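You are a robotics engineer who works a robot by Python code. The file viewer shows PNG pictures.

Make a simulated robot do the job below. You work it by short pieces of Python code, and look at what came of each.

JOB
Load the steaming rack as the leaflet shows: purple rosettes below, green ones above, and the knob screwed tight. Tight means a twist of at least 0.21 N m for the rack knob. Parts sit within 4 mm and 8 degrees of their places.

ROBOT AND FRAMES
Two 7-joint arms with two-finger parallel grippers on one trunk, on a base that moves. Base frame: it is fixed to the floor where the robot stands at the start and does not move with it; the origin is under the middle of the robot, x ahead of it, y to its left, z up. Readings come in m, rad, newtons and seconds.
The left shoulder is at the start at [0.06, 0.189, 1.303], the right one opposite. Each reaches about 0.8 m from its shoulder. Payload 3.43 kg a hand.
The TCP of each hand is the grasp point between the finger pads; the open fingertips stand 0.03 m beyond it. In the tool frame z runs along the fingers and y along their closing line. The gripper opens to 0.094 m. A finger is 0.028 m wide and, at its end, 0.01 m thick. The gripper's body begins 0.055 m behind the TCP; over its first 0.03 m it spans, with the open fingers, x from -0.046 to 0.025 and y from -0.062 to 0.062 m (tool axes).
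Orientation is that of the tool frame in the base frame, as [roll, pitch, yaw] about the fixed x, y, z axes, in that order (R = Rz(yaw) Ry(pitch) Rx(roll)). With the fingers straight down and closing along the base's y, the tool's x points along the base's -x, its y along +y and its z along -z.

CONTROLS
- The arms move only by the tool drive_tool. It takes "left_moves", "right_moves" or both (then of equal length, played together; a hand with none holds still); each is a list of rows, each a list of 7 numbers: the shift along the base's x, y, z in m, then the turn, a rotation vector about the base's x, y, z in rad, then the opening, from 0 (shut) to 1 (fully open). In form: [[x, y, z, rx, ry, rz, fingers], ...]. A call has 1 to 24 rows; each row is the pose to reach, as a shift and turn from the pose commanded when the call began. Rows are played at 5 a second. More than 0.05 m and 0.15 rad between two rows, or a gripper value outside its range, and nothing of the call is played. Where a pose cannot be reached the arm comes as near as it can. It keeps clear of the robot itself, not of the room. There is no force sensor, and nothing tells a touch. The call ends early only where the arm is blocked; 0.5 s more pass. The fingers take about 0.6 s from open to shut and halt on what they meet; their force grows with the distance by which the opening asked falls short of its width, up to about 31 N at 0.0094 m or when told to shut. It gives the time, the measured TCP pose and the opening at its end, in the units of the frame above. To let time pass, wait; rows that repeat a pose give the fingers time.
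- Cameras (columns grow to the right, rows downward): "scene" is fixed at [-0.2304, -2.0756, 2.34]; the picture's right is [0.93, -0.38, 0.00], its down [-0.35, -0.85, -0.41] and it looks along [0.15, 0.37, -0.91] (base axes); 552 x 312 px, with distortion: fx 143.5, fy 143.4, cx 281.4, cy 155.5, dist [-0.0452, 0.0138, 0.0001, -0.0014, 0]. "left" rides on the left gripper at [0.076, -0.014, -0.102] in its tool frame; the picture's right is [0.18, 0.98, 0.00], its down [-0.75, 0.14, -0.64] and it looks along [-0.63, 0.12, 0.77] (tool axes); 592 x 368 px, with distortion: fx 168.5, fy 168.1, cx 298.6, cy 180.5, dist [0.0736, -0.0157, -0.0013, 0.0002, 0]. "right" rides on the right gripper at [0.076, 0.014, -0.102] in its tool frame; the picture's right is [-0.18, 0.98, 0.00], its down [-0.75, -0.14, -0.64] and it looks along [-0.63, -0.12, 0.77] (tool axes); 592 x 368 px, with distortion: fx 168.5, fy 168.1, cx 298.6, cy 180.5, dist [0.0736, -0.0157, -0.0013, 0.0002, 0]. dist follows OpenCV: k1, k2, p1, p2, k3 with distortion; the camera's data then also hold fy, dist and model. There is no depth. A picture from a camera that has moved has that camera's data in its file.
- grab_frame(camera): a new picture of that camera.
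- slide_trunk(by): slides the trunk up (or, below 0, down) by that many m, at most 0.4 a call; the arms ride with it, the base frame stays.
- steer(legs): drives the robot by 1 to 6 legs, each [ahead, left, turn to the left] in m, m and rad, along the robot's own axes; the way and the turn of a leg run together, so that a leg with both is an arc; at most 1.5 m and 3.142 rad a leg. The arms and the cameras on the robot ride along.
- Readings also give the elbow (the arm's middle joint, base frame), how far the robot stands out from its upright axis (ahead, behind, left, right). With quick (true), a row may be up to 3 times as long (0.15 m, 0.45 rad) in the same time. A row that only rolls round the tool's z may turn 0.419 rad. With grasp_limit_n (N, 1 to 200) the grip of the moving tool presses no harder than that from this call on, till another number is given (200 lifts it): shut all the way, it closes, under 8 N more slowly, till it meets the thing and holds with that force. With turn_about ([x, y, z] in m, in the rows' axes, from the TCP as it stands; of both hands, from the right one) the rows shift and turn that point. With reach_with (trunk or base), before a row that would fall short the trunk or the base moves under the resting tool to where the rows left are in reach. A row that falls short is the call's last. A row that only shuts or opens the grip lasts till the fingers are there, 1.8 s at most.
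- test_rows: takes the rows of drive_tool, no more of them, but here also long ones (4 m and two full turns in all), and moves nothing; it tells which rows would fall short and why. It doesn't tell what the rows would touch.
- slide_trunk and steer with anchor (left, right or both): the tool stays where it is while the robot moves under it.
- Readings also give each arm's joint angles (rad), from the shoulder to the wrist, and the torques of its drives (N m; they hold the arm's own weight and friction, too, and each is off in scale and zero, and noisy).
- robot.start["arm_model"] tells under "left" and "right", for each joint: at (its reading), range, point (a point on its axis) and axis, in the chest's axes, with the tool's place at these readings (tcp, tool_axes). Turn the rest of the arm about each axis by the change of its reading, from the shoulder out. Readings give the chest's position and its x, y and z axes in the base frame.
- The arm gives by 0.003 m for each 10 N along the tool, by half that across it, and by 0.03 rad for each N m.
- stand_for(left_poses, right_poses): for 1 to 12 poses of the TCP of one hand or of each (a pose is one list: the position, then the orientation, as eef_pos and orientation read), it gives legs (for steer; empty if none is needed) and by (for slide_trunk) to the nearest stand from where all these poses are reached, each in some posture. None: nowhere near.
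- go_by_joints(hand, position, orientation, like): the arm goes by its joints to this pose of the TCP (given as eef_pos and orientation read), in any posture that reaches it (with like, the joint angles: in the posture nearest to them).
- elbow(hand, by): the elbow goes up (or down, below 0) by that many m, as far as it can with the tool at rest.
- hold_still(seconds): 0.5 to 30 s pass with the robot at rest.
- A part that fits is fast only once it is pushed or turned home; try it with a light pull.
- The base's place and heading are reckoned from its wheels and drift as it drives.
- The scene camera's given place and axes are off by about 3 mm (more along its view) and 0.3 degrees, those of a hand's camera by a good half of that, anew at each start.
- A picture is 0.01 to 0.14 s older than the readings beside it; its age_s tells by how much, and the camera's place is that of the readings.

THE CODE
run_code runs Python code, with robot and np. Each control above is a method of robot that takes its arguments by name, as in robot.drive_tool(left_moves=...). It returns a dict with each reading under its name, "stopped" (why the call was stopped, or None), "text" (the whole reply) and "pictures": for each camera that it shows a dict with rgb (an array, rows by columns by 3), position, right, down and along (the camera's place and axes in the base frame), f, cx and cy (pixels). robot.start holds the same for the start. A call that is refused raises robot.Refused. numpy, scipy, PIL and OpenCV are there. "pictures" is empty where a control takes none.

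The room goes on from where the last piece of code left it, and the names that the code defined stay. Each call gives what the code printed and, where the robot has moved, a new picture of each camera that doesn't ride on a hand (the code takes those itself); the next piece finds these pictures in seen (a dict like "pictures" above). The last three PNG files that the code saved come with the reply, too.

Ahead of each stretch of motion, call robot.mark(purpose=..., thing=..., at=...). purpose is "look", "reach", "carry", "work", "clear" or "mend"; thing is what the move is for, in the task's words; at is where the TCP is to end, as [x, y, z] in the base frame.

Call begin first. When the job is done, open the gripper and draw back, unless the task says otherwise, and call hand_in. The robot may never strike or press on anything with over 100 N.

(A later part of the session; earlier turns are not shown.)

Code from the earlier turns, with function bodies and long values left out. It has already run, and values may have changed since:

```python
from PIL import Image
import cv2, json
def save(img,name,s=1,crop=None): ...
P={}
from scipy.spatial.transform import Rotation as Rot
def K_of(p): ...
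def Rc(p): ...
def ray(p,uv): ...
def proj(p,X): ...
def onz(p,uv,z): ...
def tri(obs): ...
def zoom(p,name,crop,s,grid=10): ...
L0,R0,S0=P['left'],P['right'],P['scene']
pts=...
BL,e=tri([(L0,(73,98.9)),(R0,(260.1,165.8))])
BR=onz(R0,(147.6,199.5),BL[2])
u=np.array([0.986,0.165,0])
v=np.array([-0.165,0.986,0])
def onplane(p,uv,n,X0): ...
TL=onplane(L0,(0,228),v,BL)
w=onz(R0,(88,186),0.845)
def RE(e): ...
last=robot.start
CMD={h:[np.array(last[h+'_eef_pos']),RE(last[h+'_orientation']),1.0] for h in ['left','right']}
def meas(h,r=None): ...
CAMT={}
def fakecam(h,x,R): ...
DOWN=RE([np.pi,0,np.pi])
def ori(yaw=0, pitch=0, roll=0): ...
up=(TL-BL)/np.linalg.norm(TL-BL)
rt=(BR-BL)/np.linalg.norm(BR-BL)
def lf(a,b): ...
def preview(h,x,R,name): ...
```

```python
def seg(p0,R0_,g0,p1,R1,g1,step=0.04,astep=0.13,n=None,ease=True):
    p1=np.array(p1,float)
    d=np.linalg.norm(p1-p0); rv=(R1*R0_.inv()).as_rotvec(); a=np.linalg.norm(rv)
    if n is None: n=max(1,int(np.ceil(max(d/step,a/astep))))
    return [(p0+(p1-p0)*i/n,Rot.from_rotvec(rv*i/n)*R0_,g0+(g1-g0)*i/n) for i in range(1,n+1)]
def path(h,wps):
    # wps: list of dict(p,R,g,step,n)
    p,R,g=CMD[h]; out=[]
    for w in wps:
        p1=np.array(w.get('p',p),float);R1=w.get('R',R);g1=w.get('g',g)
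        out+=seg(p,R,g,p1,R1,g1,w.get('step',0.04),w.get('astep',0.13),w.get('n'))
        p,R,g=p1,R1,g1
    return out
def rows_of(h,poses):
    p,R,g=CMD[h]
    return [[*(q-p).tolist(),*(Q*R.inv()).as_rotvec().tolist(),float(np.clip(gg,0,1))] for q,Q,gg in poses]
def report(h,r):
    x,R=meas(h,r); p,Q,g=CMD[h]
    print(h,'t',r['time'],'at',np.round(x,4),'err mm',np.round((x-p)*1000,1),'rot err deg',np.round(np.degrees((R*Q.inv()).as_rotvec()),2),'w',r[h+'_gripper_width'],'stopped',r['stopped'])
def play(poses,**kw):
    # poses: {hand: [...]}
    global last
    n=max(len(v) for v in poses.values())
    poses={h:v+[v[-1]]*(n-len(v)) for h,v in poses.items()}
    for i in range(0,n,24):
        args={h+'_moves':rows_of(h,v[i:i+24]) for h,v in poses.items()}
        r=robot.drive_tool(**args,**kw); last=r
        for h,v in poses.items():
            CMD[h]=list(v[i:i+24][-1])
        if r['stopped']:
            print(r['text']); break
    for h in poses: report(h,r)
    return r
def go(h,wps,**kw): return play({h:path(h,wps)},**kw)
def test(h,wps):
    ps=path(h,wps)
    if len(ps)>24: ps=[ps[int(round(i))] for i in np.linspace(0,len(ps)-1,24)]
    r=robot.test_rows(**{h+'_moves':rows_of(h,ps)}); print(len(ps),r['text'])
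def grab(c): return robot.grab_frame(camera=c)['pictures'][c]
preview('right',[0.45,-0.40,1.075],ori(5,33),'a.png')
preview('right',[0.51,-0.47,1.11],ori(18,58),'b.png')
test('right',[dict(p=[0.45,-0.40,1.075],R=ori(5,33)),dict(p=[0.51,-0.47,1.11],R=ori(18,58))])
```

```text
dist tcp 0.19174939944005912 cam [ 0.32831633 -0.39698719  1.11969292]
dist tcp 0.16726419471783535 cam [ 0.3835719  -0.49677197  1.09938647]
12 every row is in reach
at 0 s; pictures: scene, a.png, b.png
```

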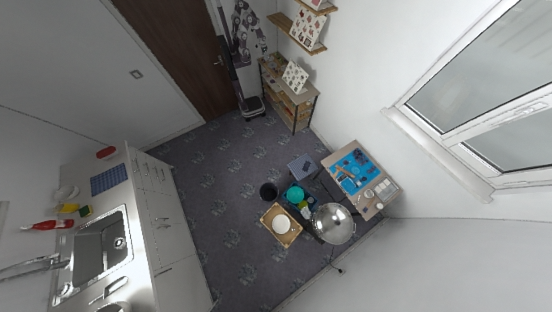

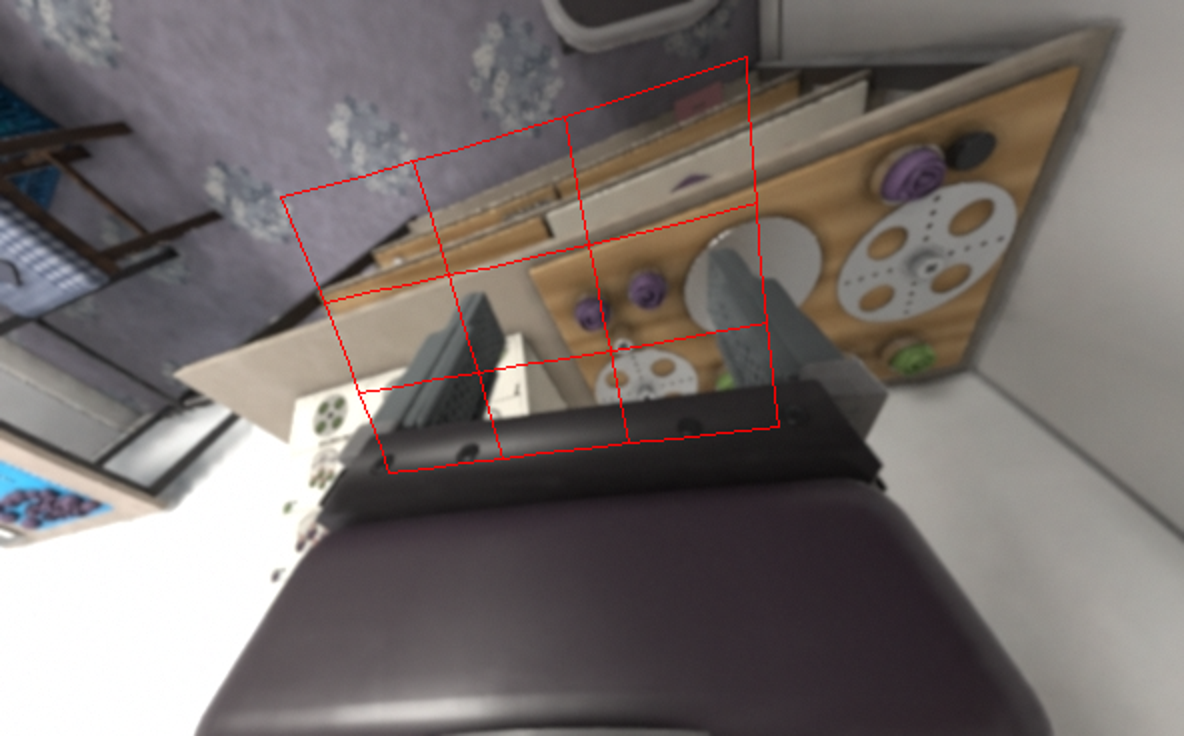

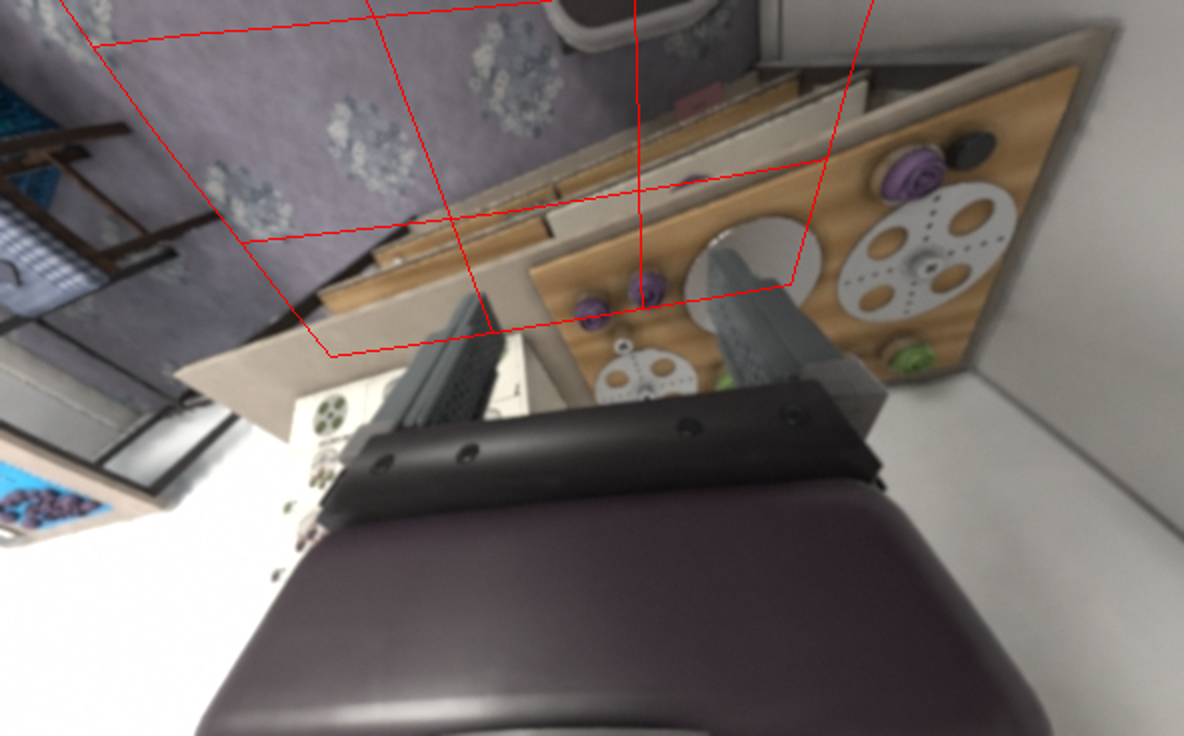

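```python
def rect_leaf(p,name,s=3600):
    W,H=int(0.44*s),int(0.317*s)
    a,b=np.meshgrid((np.arange(W)/s-0.01)/0.42,(0.307-np.arange(H)/s)/0.297)
    X=BL+a[...,None]*rt*0.42+b[...,None]*up*0.297
    uv=proj(p,X.reshape(-1,3)).reshape(H,W,2).astype(np.float32)
    im=cv2.remap(p['rgb'],uv[...,0],uv[...,1],cv2.INTER_CUBIC)
    Image.fromarray(im).save(name);return im
robot.mark(purpose='look',thing='leaflet',at=[0.49,-0.43,1.06])
go('right',[dict(p=[0.49,-0.43,1.06],R=ori(10,36))])
LF1=grab('right');save(LF1['rgb'],'a.png',2.5);rect_leaf(LF1,'b.png')
```

```text
right t 2.6 at [ 0.4882 -0.4307  1.0602] err mm [-1.8 -0.7  0.2] rot err deg [-0.05  0.13 -0.02] w 0.0943 stopped None
at 3 s; pictures: scene, a.png, b.png
```

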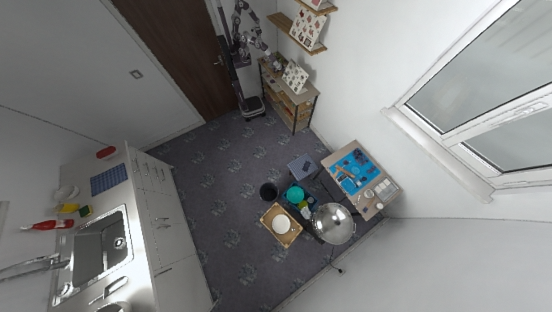

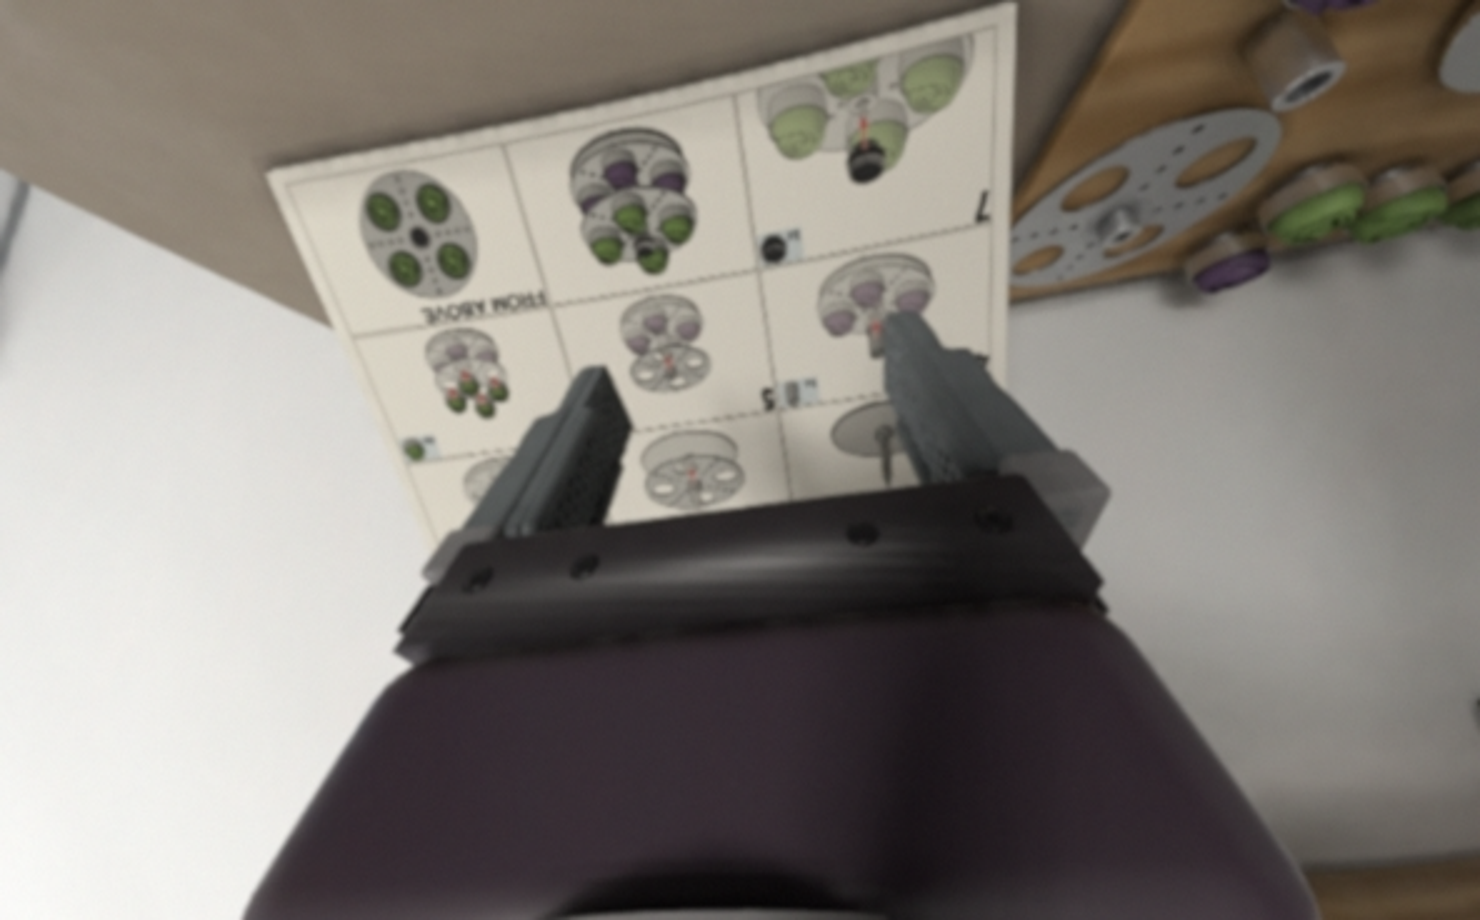

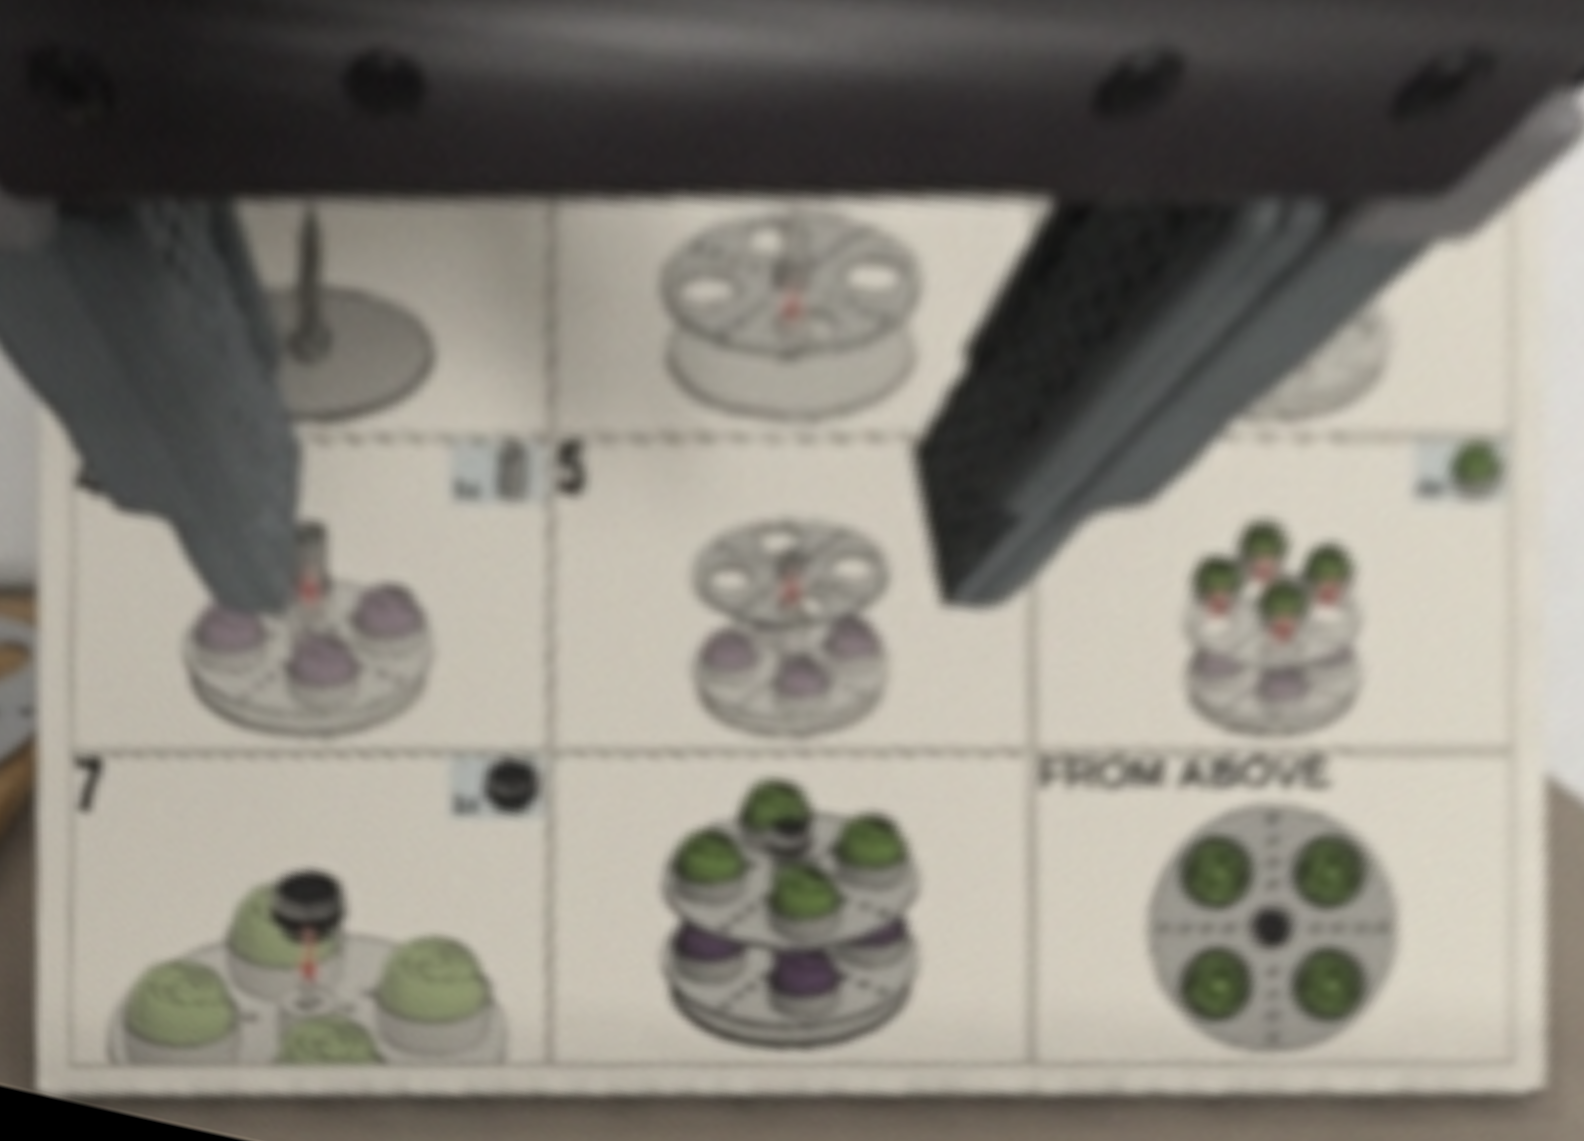

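```python
robot.mark(purpose='look',thing='leaflet',at=[0.55,-0.44,1.10])
go('right',[dict(p=[0.55,-0.44,1.10],R=ori(14,62))])
LF2=grab('right');save(LF2['rgb'],'a.png',2.5);rect_leaf(LF2,'b.png')
zoom(LF1,'c.png',(390,0,592,140),8)
```

```text
right t 4.7 at [ 0.5479 -0.44    1.1028] err mm [-2.1  0.   2.8] rot err deg [ 0.09  0.03 -0.09] w 0.0943 stopped None
at 5 s; pictures: scene, a.png, b.png, c.png
```

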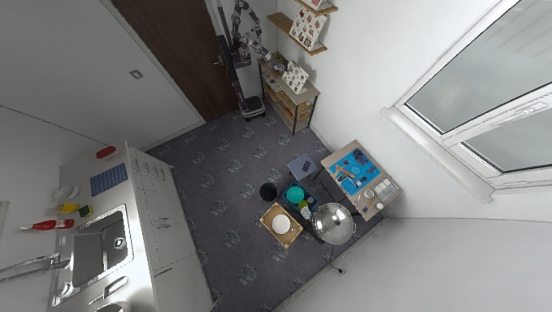

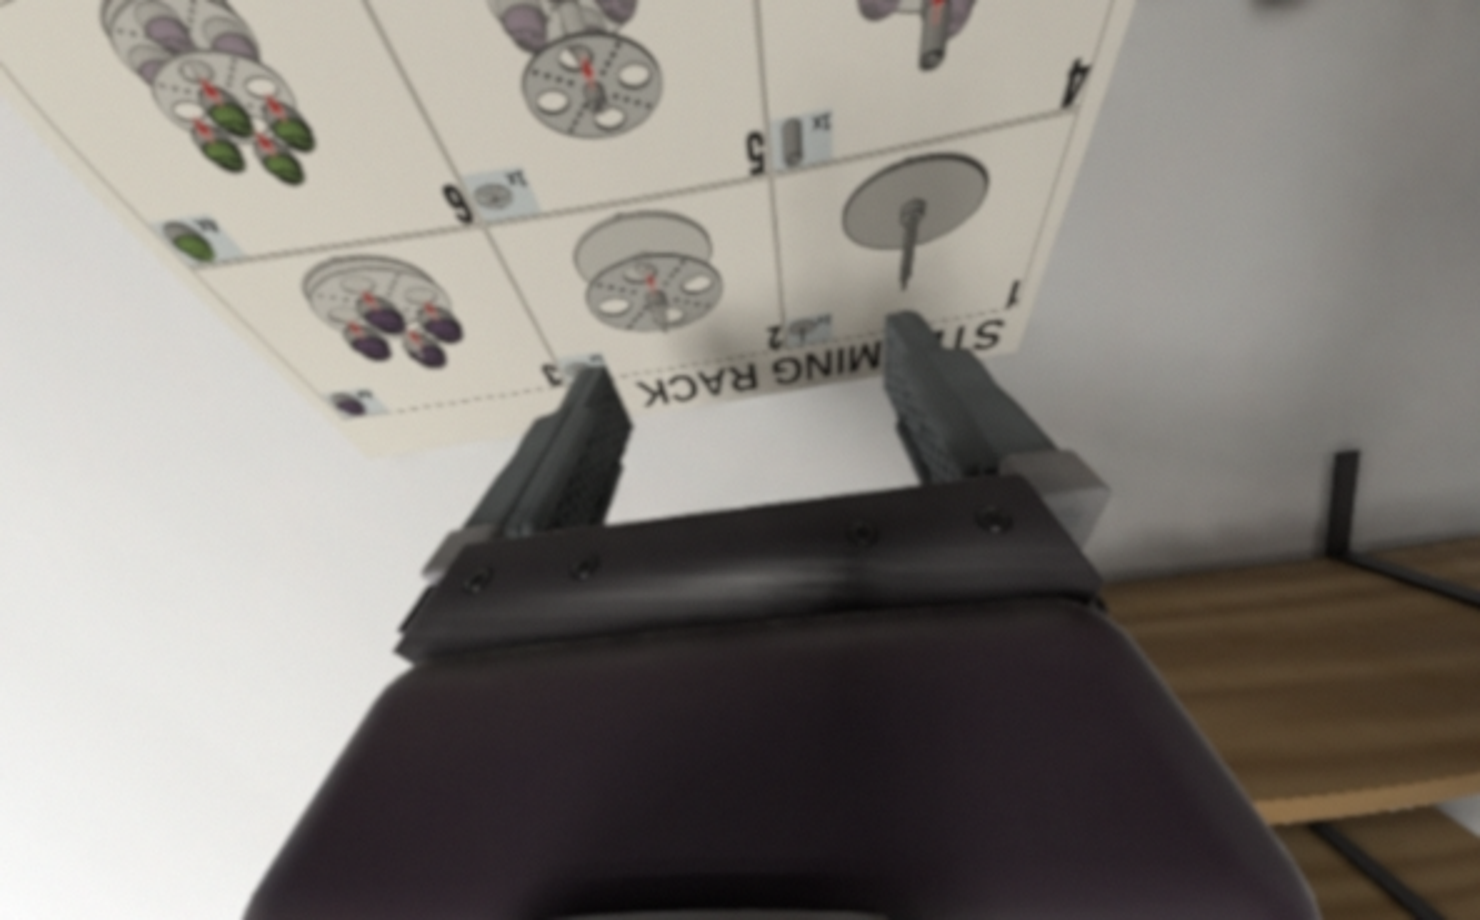

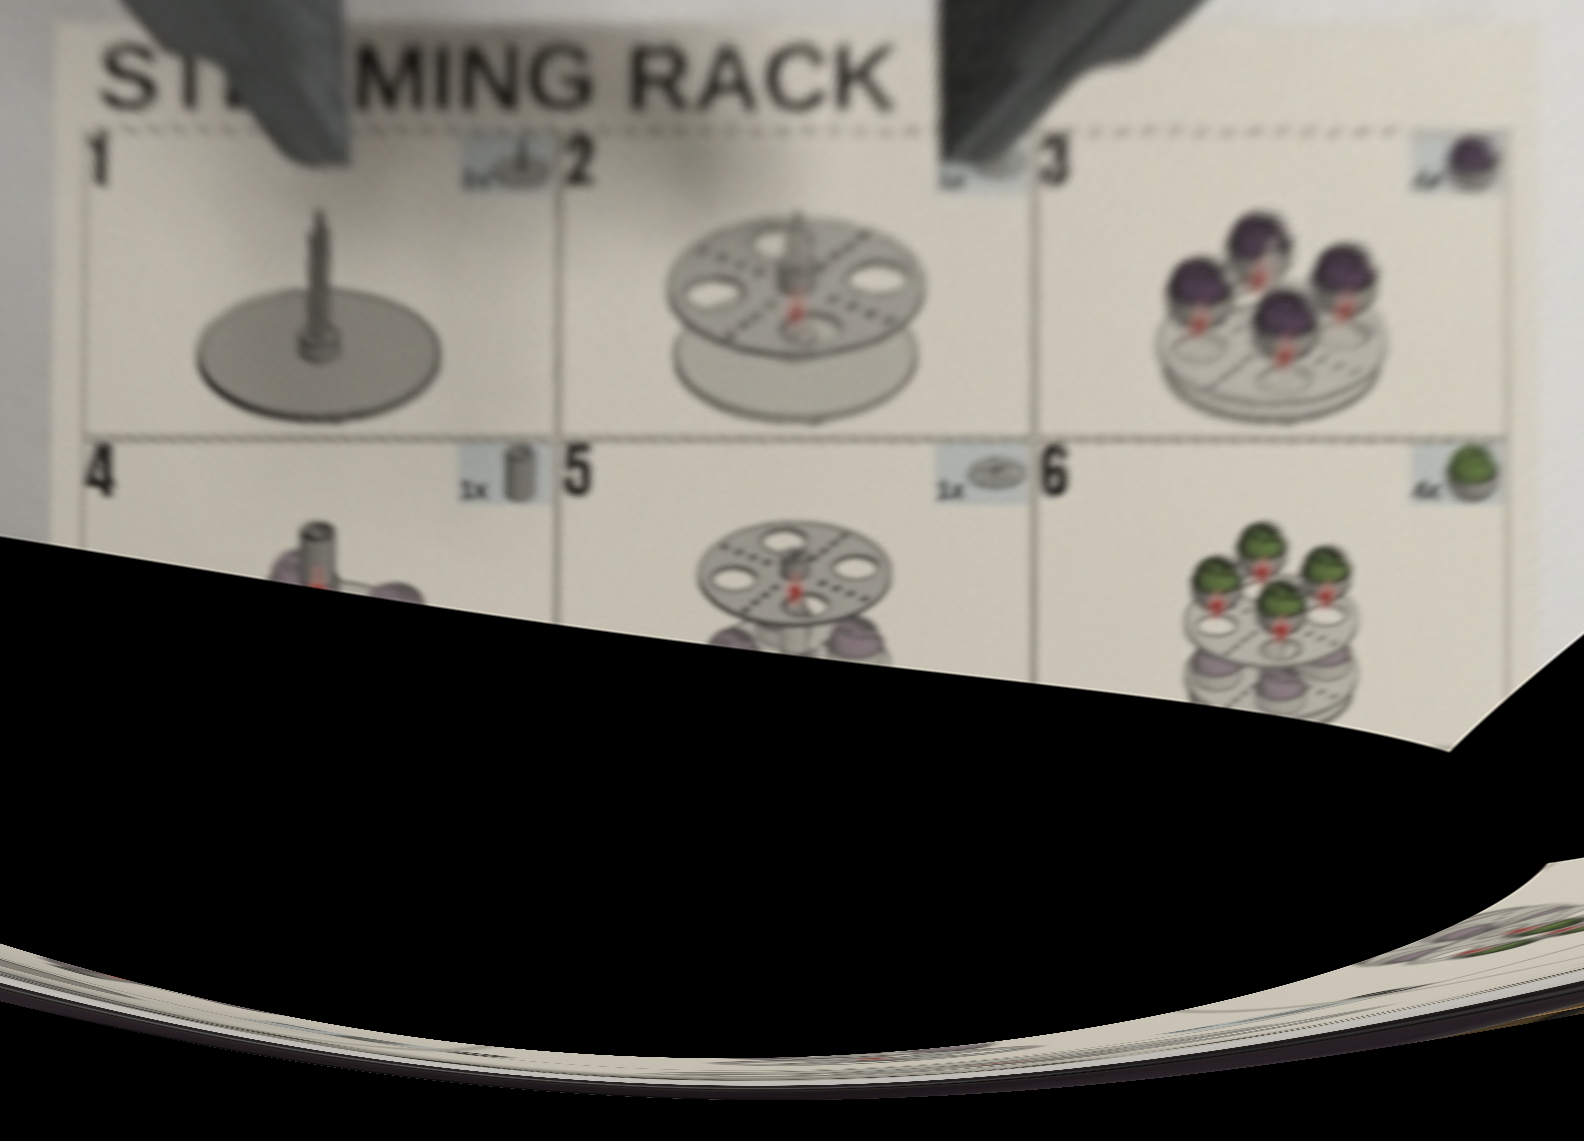

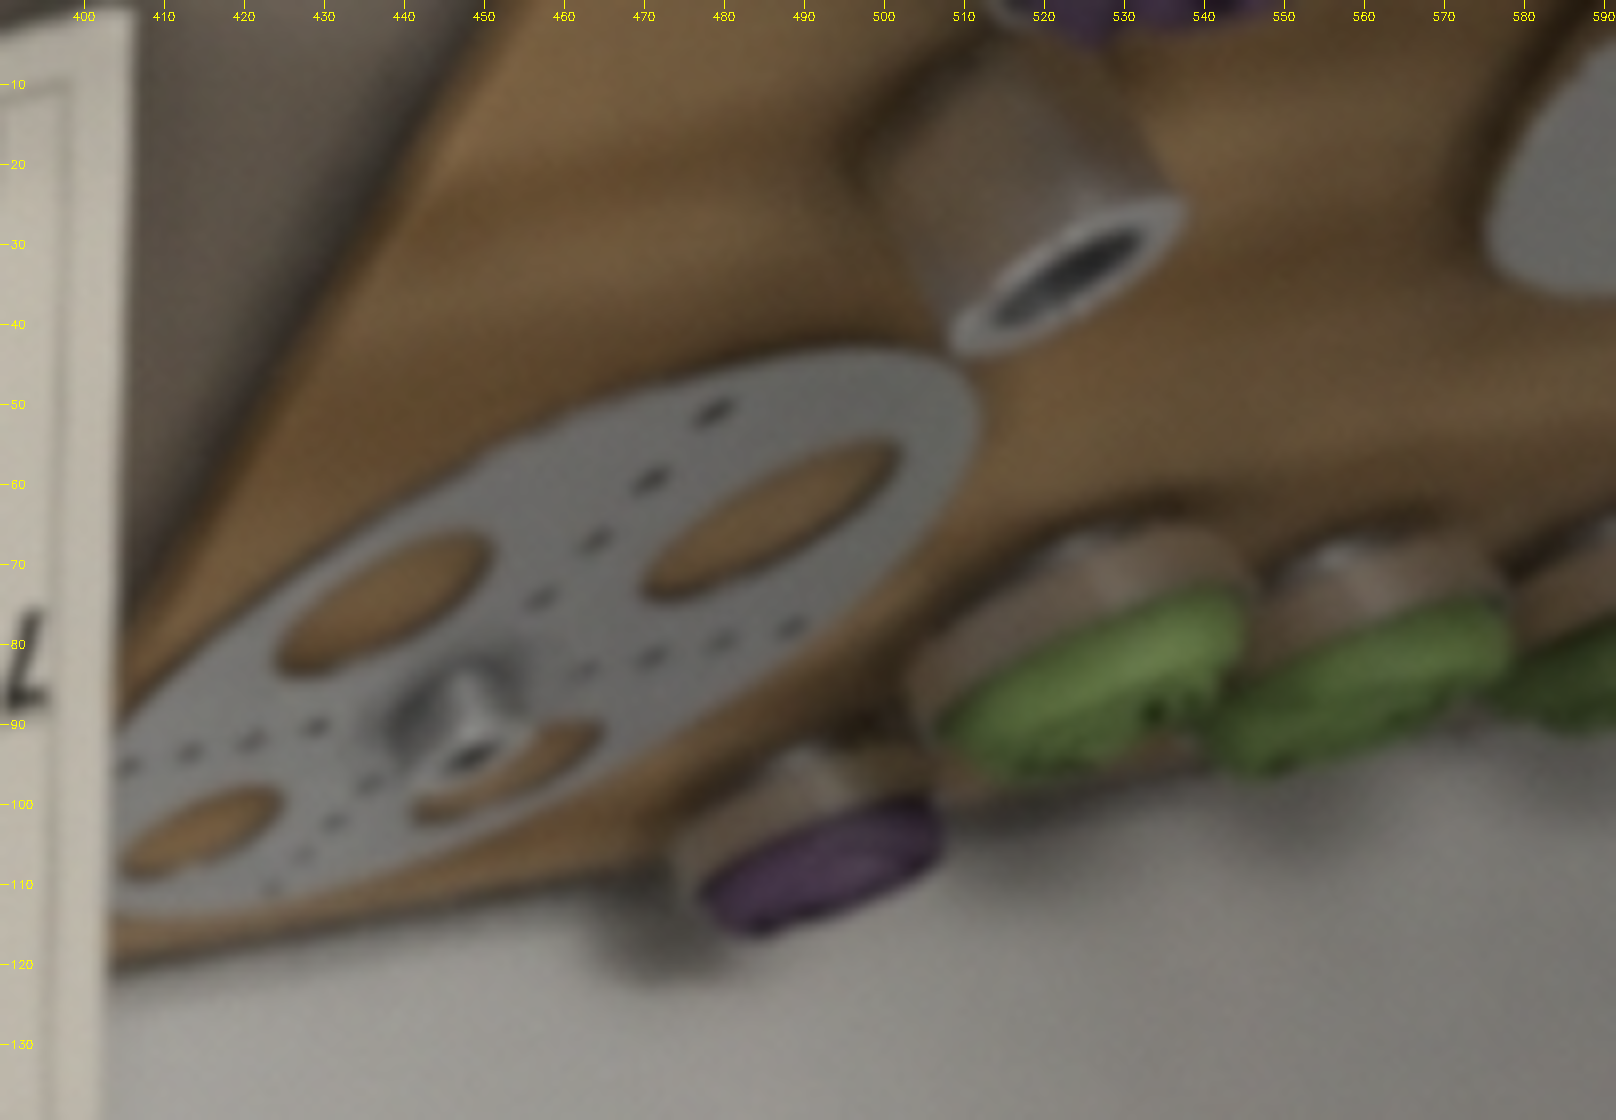

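```python
from scipy.optimize import least_squares
from scipy import ndimage as ndi
for p,x,R in [(R0,[0.33,-0.1192,1.156],RE([3.141,-0.003,-3.141])),(LF1,[0.49,-0.43,1.06],ori(10,36)),(LF2,[0.55,-0.44,1.10],ori(14,62))]:
    Rt=Rot.from_matrix(Rc(p)@CAMT['right'][1].T)
    print(np.round((p['position']-Rt.apply([0.076,0.014,-0.102])-x)*1000,2),np.round(np.degrees((Rt*R.inv()).as_rotvec()),2))
for uv in [(317,5),(316,44)]:
    w=onz(L0,uv,0);print('wall foot L',w,w@v)
for uv in [(380,3),(379,30)]:
    w=onz(R0,uv,0);print('wall foot R',w,w@v)
def topview(p,z,c,half,name=None,s=4000,ticks=0.01):
    # picture up = +x, left = +y
    n=int(2*half*s)
    j,i=np.meshgrid(np.arange(n),np.arange(n))
    X=np.stack([c[0]+half-i/s,c[1]+half-j/s,np.full(i.shape,z)],-1)
    uv=proj(p,X.reshape(-1,3)).reshape(n,n,2).astype(np.float32)
    im=np.ascontiguousarray(cv2.remap(p['rgb'],uv[...,0],uv[...,1],cv2.INTER_CUBIC))
    if ticks:
        for k in range(int(np.ceil((c[0]-half)/ticks)),int((c[0]+half)/ticks)+1):
            y=int((c[0]+half-k*ticks)*s);cv2.line(im,(0,y),(8,y),(255,255,0),1);cv2.putText(im,'%d'%round(k*ticks*1000),(10,y+4),0,.35,(255,255,0),1)
        for k in range(int(np.ceil((c[1]-half)/ticks)),int(np.floor((c[1]+half)/ticks))+1):
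            x=int((c[1]+half-k*ticks)*s);cv2.line(im,(x,0),(x,8),(255,255,0),1);cv2.putText(im,'%d'%round(k*ticks*1000),(x-12,20),0,.35,(255,255,0),1)
    if name: Image.fromarray(im).save(name)
    return im
L0b=grab('left')
print(L0b['position'],L0['position'])
topview(L0,0.858,(0.55,0.06),0.30,'a.png',s=2400,ticks=0.02)
topview(R0,0.858,(0.55,0.06),0.30,'b.png',s=2400,ticks=0.02)
zoom(L0,'c.png',(180,100,240,150),20,5)
```

```text
[-1.1  -0.39  1.36] [0. 0. 0.]
[-1.95  1.11  1.4 ] [-0.03  0.26  0.06]
[-1.75 -0.79  2.58] [ 0.1   0.12 -0.04]
wall foot L [0.17935593 0.29250974 0.        ] 0.2588208796456208
wall foot L [0.32492087 0.32554207 0.        ] 0.2673725327339036
wall foot R [0.22483993 0.31382828 0.        ] 0.27233609433844835
wall foot R [0.3253334  0.32279559 0.        ] 0.2645964363072837
[0.2995 0.2177 1.2891] [0.3    0.2184 1.2877]
at 5 s; pictures: a.png, b.png, c.png
```

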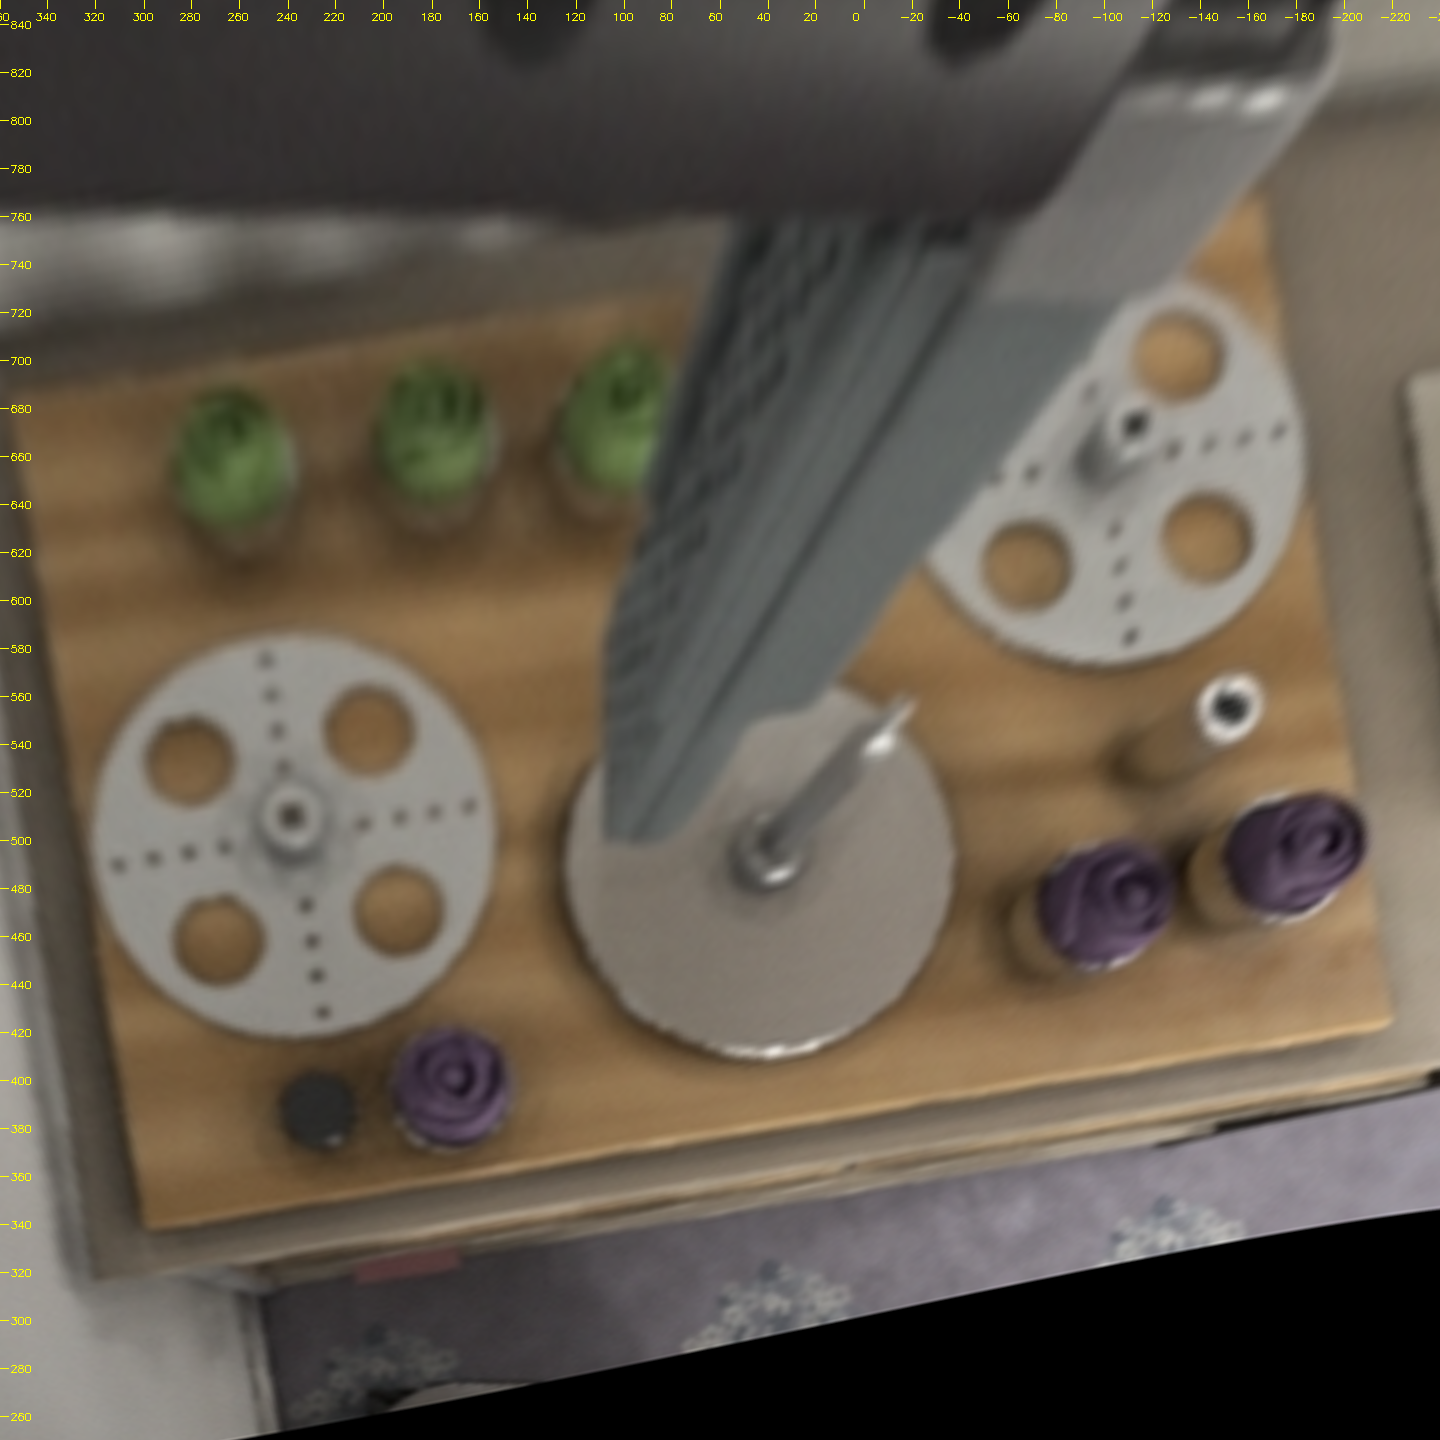

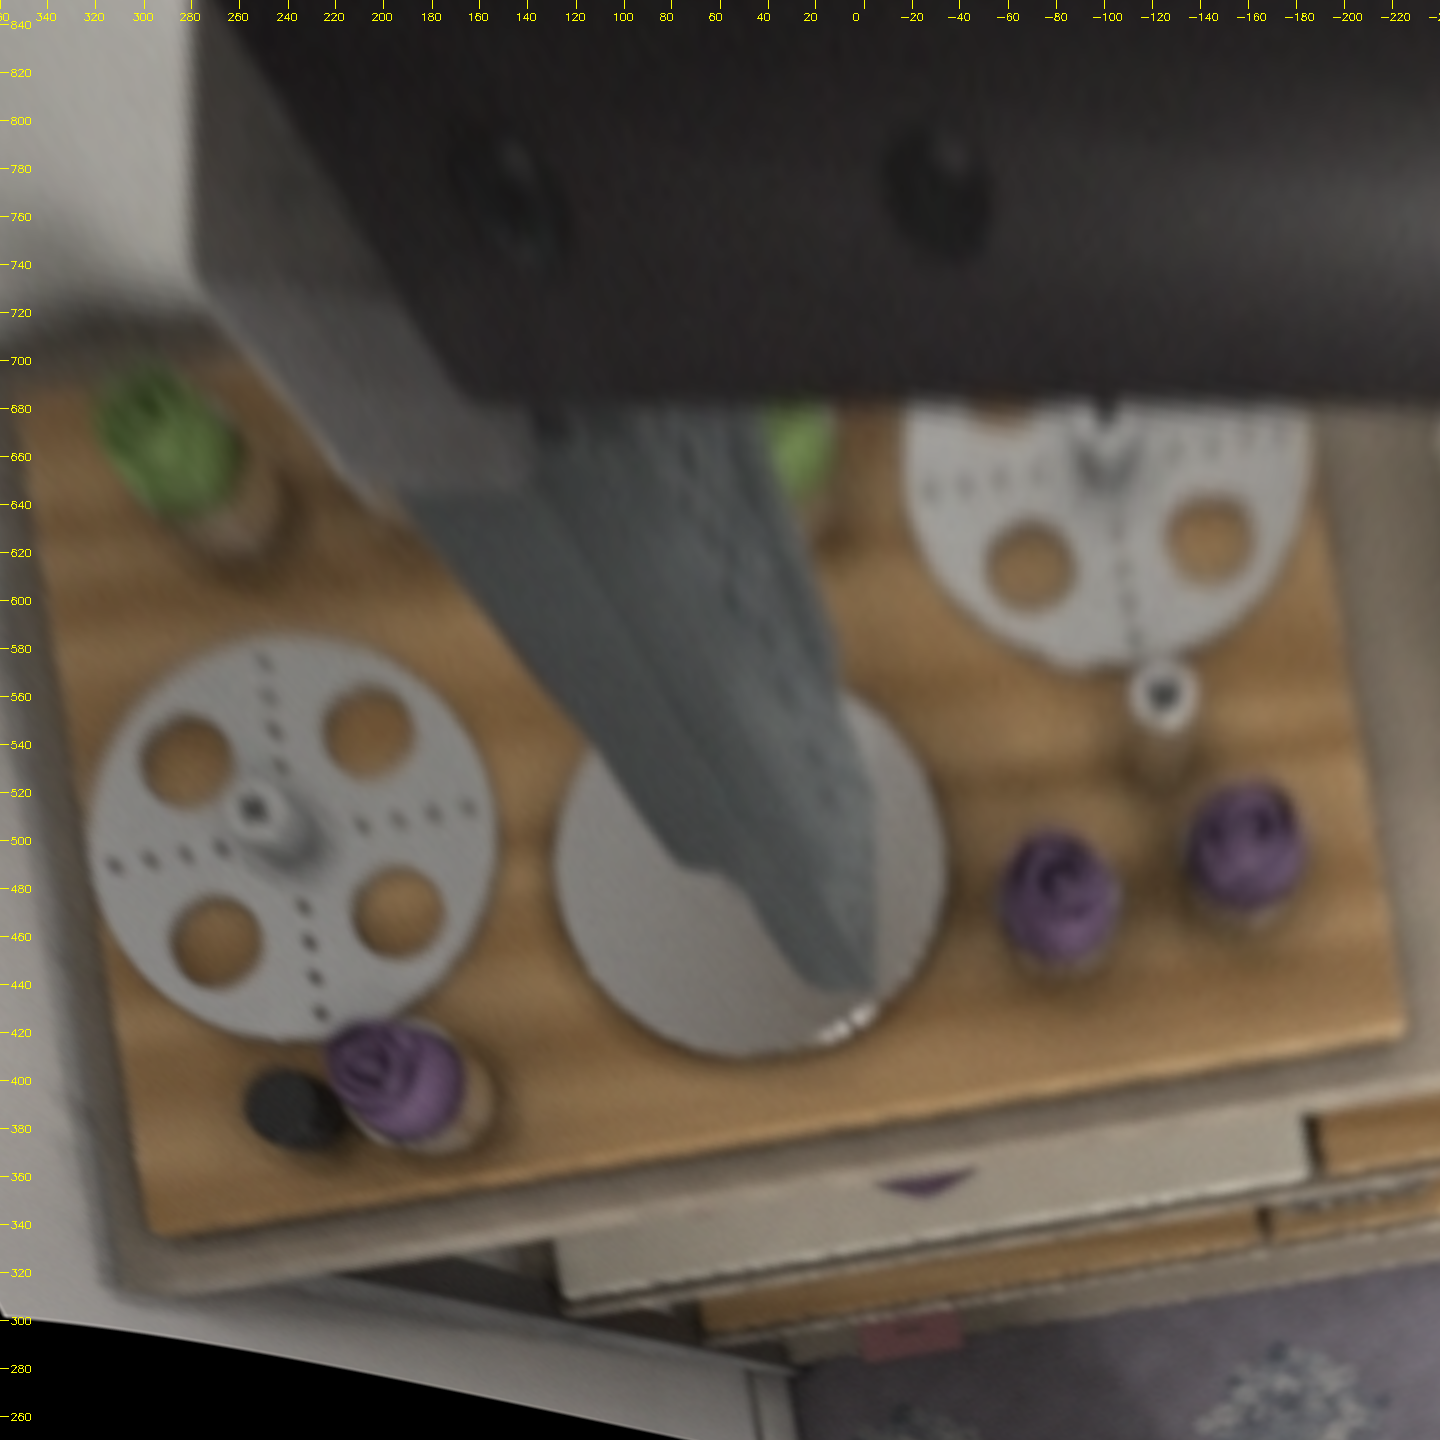

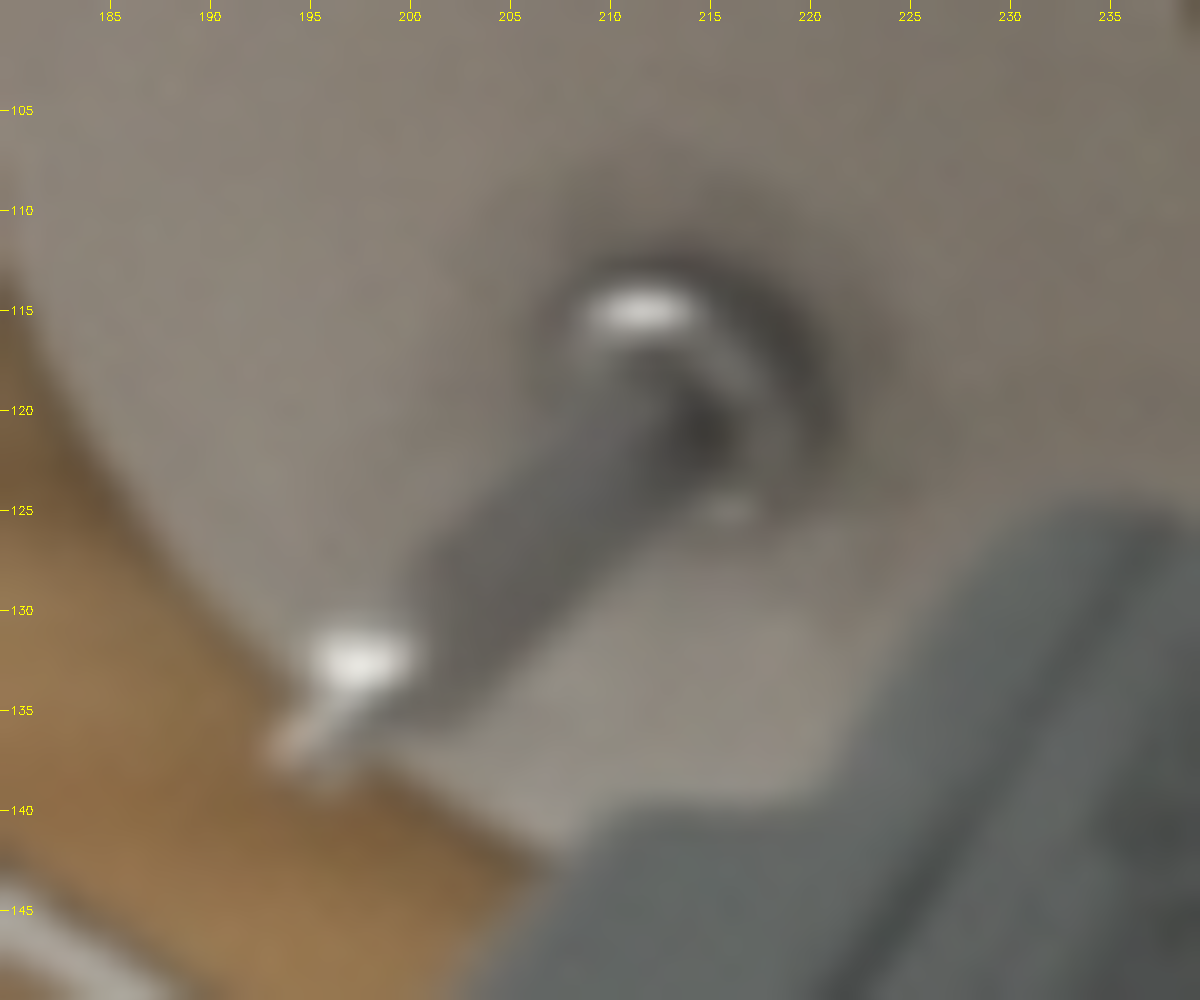

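```python
def circ(c,r,n=48):
    a=np.linspace(0,2*np.pi,n+1);return np.array(c)+np.c_[r*np.cos(a),r*np.sin(a),0*a]
def draw(p,curves,name,s=2.5,img=None,crop=None,col=(255,0,0)):
    a=p['rgb'] if img is None else img
    if crop is None: crop=(0,0,a.shape[1],a.shape[0])
    im=np.ascontiguousarray(cv2.resize(a[crop[1]:crop[3],crop[0]:crop[2]],None,fx=s,fy=s,interpolation=cv2.INTER_CUBIC))
    for X in curves:
        X=np.array(X,float).reshape(-1,3); c=(X-p['position'])@Rc(p)
        ok=(c[:,2]>0.01)&(np.hypot(c[:,0],c[:,1])/np.maximum(c[:,2],1e-6)<2.1)
        if ok.sum()<1: continue
        uv=(np.atleast_2d(proj(p,X))-crop[:2]+0.5)*s-0.5
        if len(X)==1: cv2.drawMarker(im,tuple(np.round(uv[0]).astype(int).tolist()),col,cv2.MARKER_CROSS,8,1); continue
        for i in range(len(X)-1):
            if ok[i] and ok[i+1]: cv2.line(im,tuple((uv[i]*16).astype(int).tolist()),tuple((uv[i+1]*16).astype(int).tolist()),col,1,cv2.LINE_AA,4)
    Image.fromarray(im).save(name)
cur=[circ((0.49,0.044,0.86),0.08),[(0.49,0.044,0.86),(0.49,0.044,0.972)],circ((0.501,0.237,0.858),0.084),circ((0.66,-0.102,0.858),0.084),circ((0.66,-0.102,0.875),0.012),circ((0.391,0.175,0.885),0.025),circ((0.71,0.03,0.885),0.025),circ((0.65,0.02,0.885),0.025)]
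draw(fakecam('left',np.array([0.385,0.225,1.07]),ori(0,0)),cur+[circ((0.49,0.044,0.99),0.084)],'a.png',2,L0['rgb'])
draw(fakecam('right',np.array([0.56,-0.12,1.0]),ori(9.5,28)),cur,'b.png',2,LF1['rgb'])
draw(fakecam('right',np.array([0.62,-0.108,0.945]),ori(9.5,28)),cur,'c.png',2,LF1['rgb'])
test('right',[dict(p=[0.51,-0.22,1.07],R=ori(10,38)),dict(p=[0.56,-0.12,1.0],R=ori(9.5,28)),dict(p=[0.65,-0.104,0.895]),dict(p=[0.65,-0.104,1.01]),dict(p=[0.48,0.042,1.01]),dict(p=[0.48,0.042,0.91])])
```

```text
24 right hand would fall short: row 13 (row 13: the arm can't take that pose from this posture; short by 0.026 m and 0.0 rad; another posture of the arm reaches the last pose; with reach_with the robot looks for a place from which the rows are in reach)
at 5 s; pictures: scene, a.png, b.png, c.png
```

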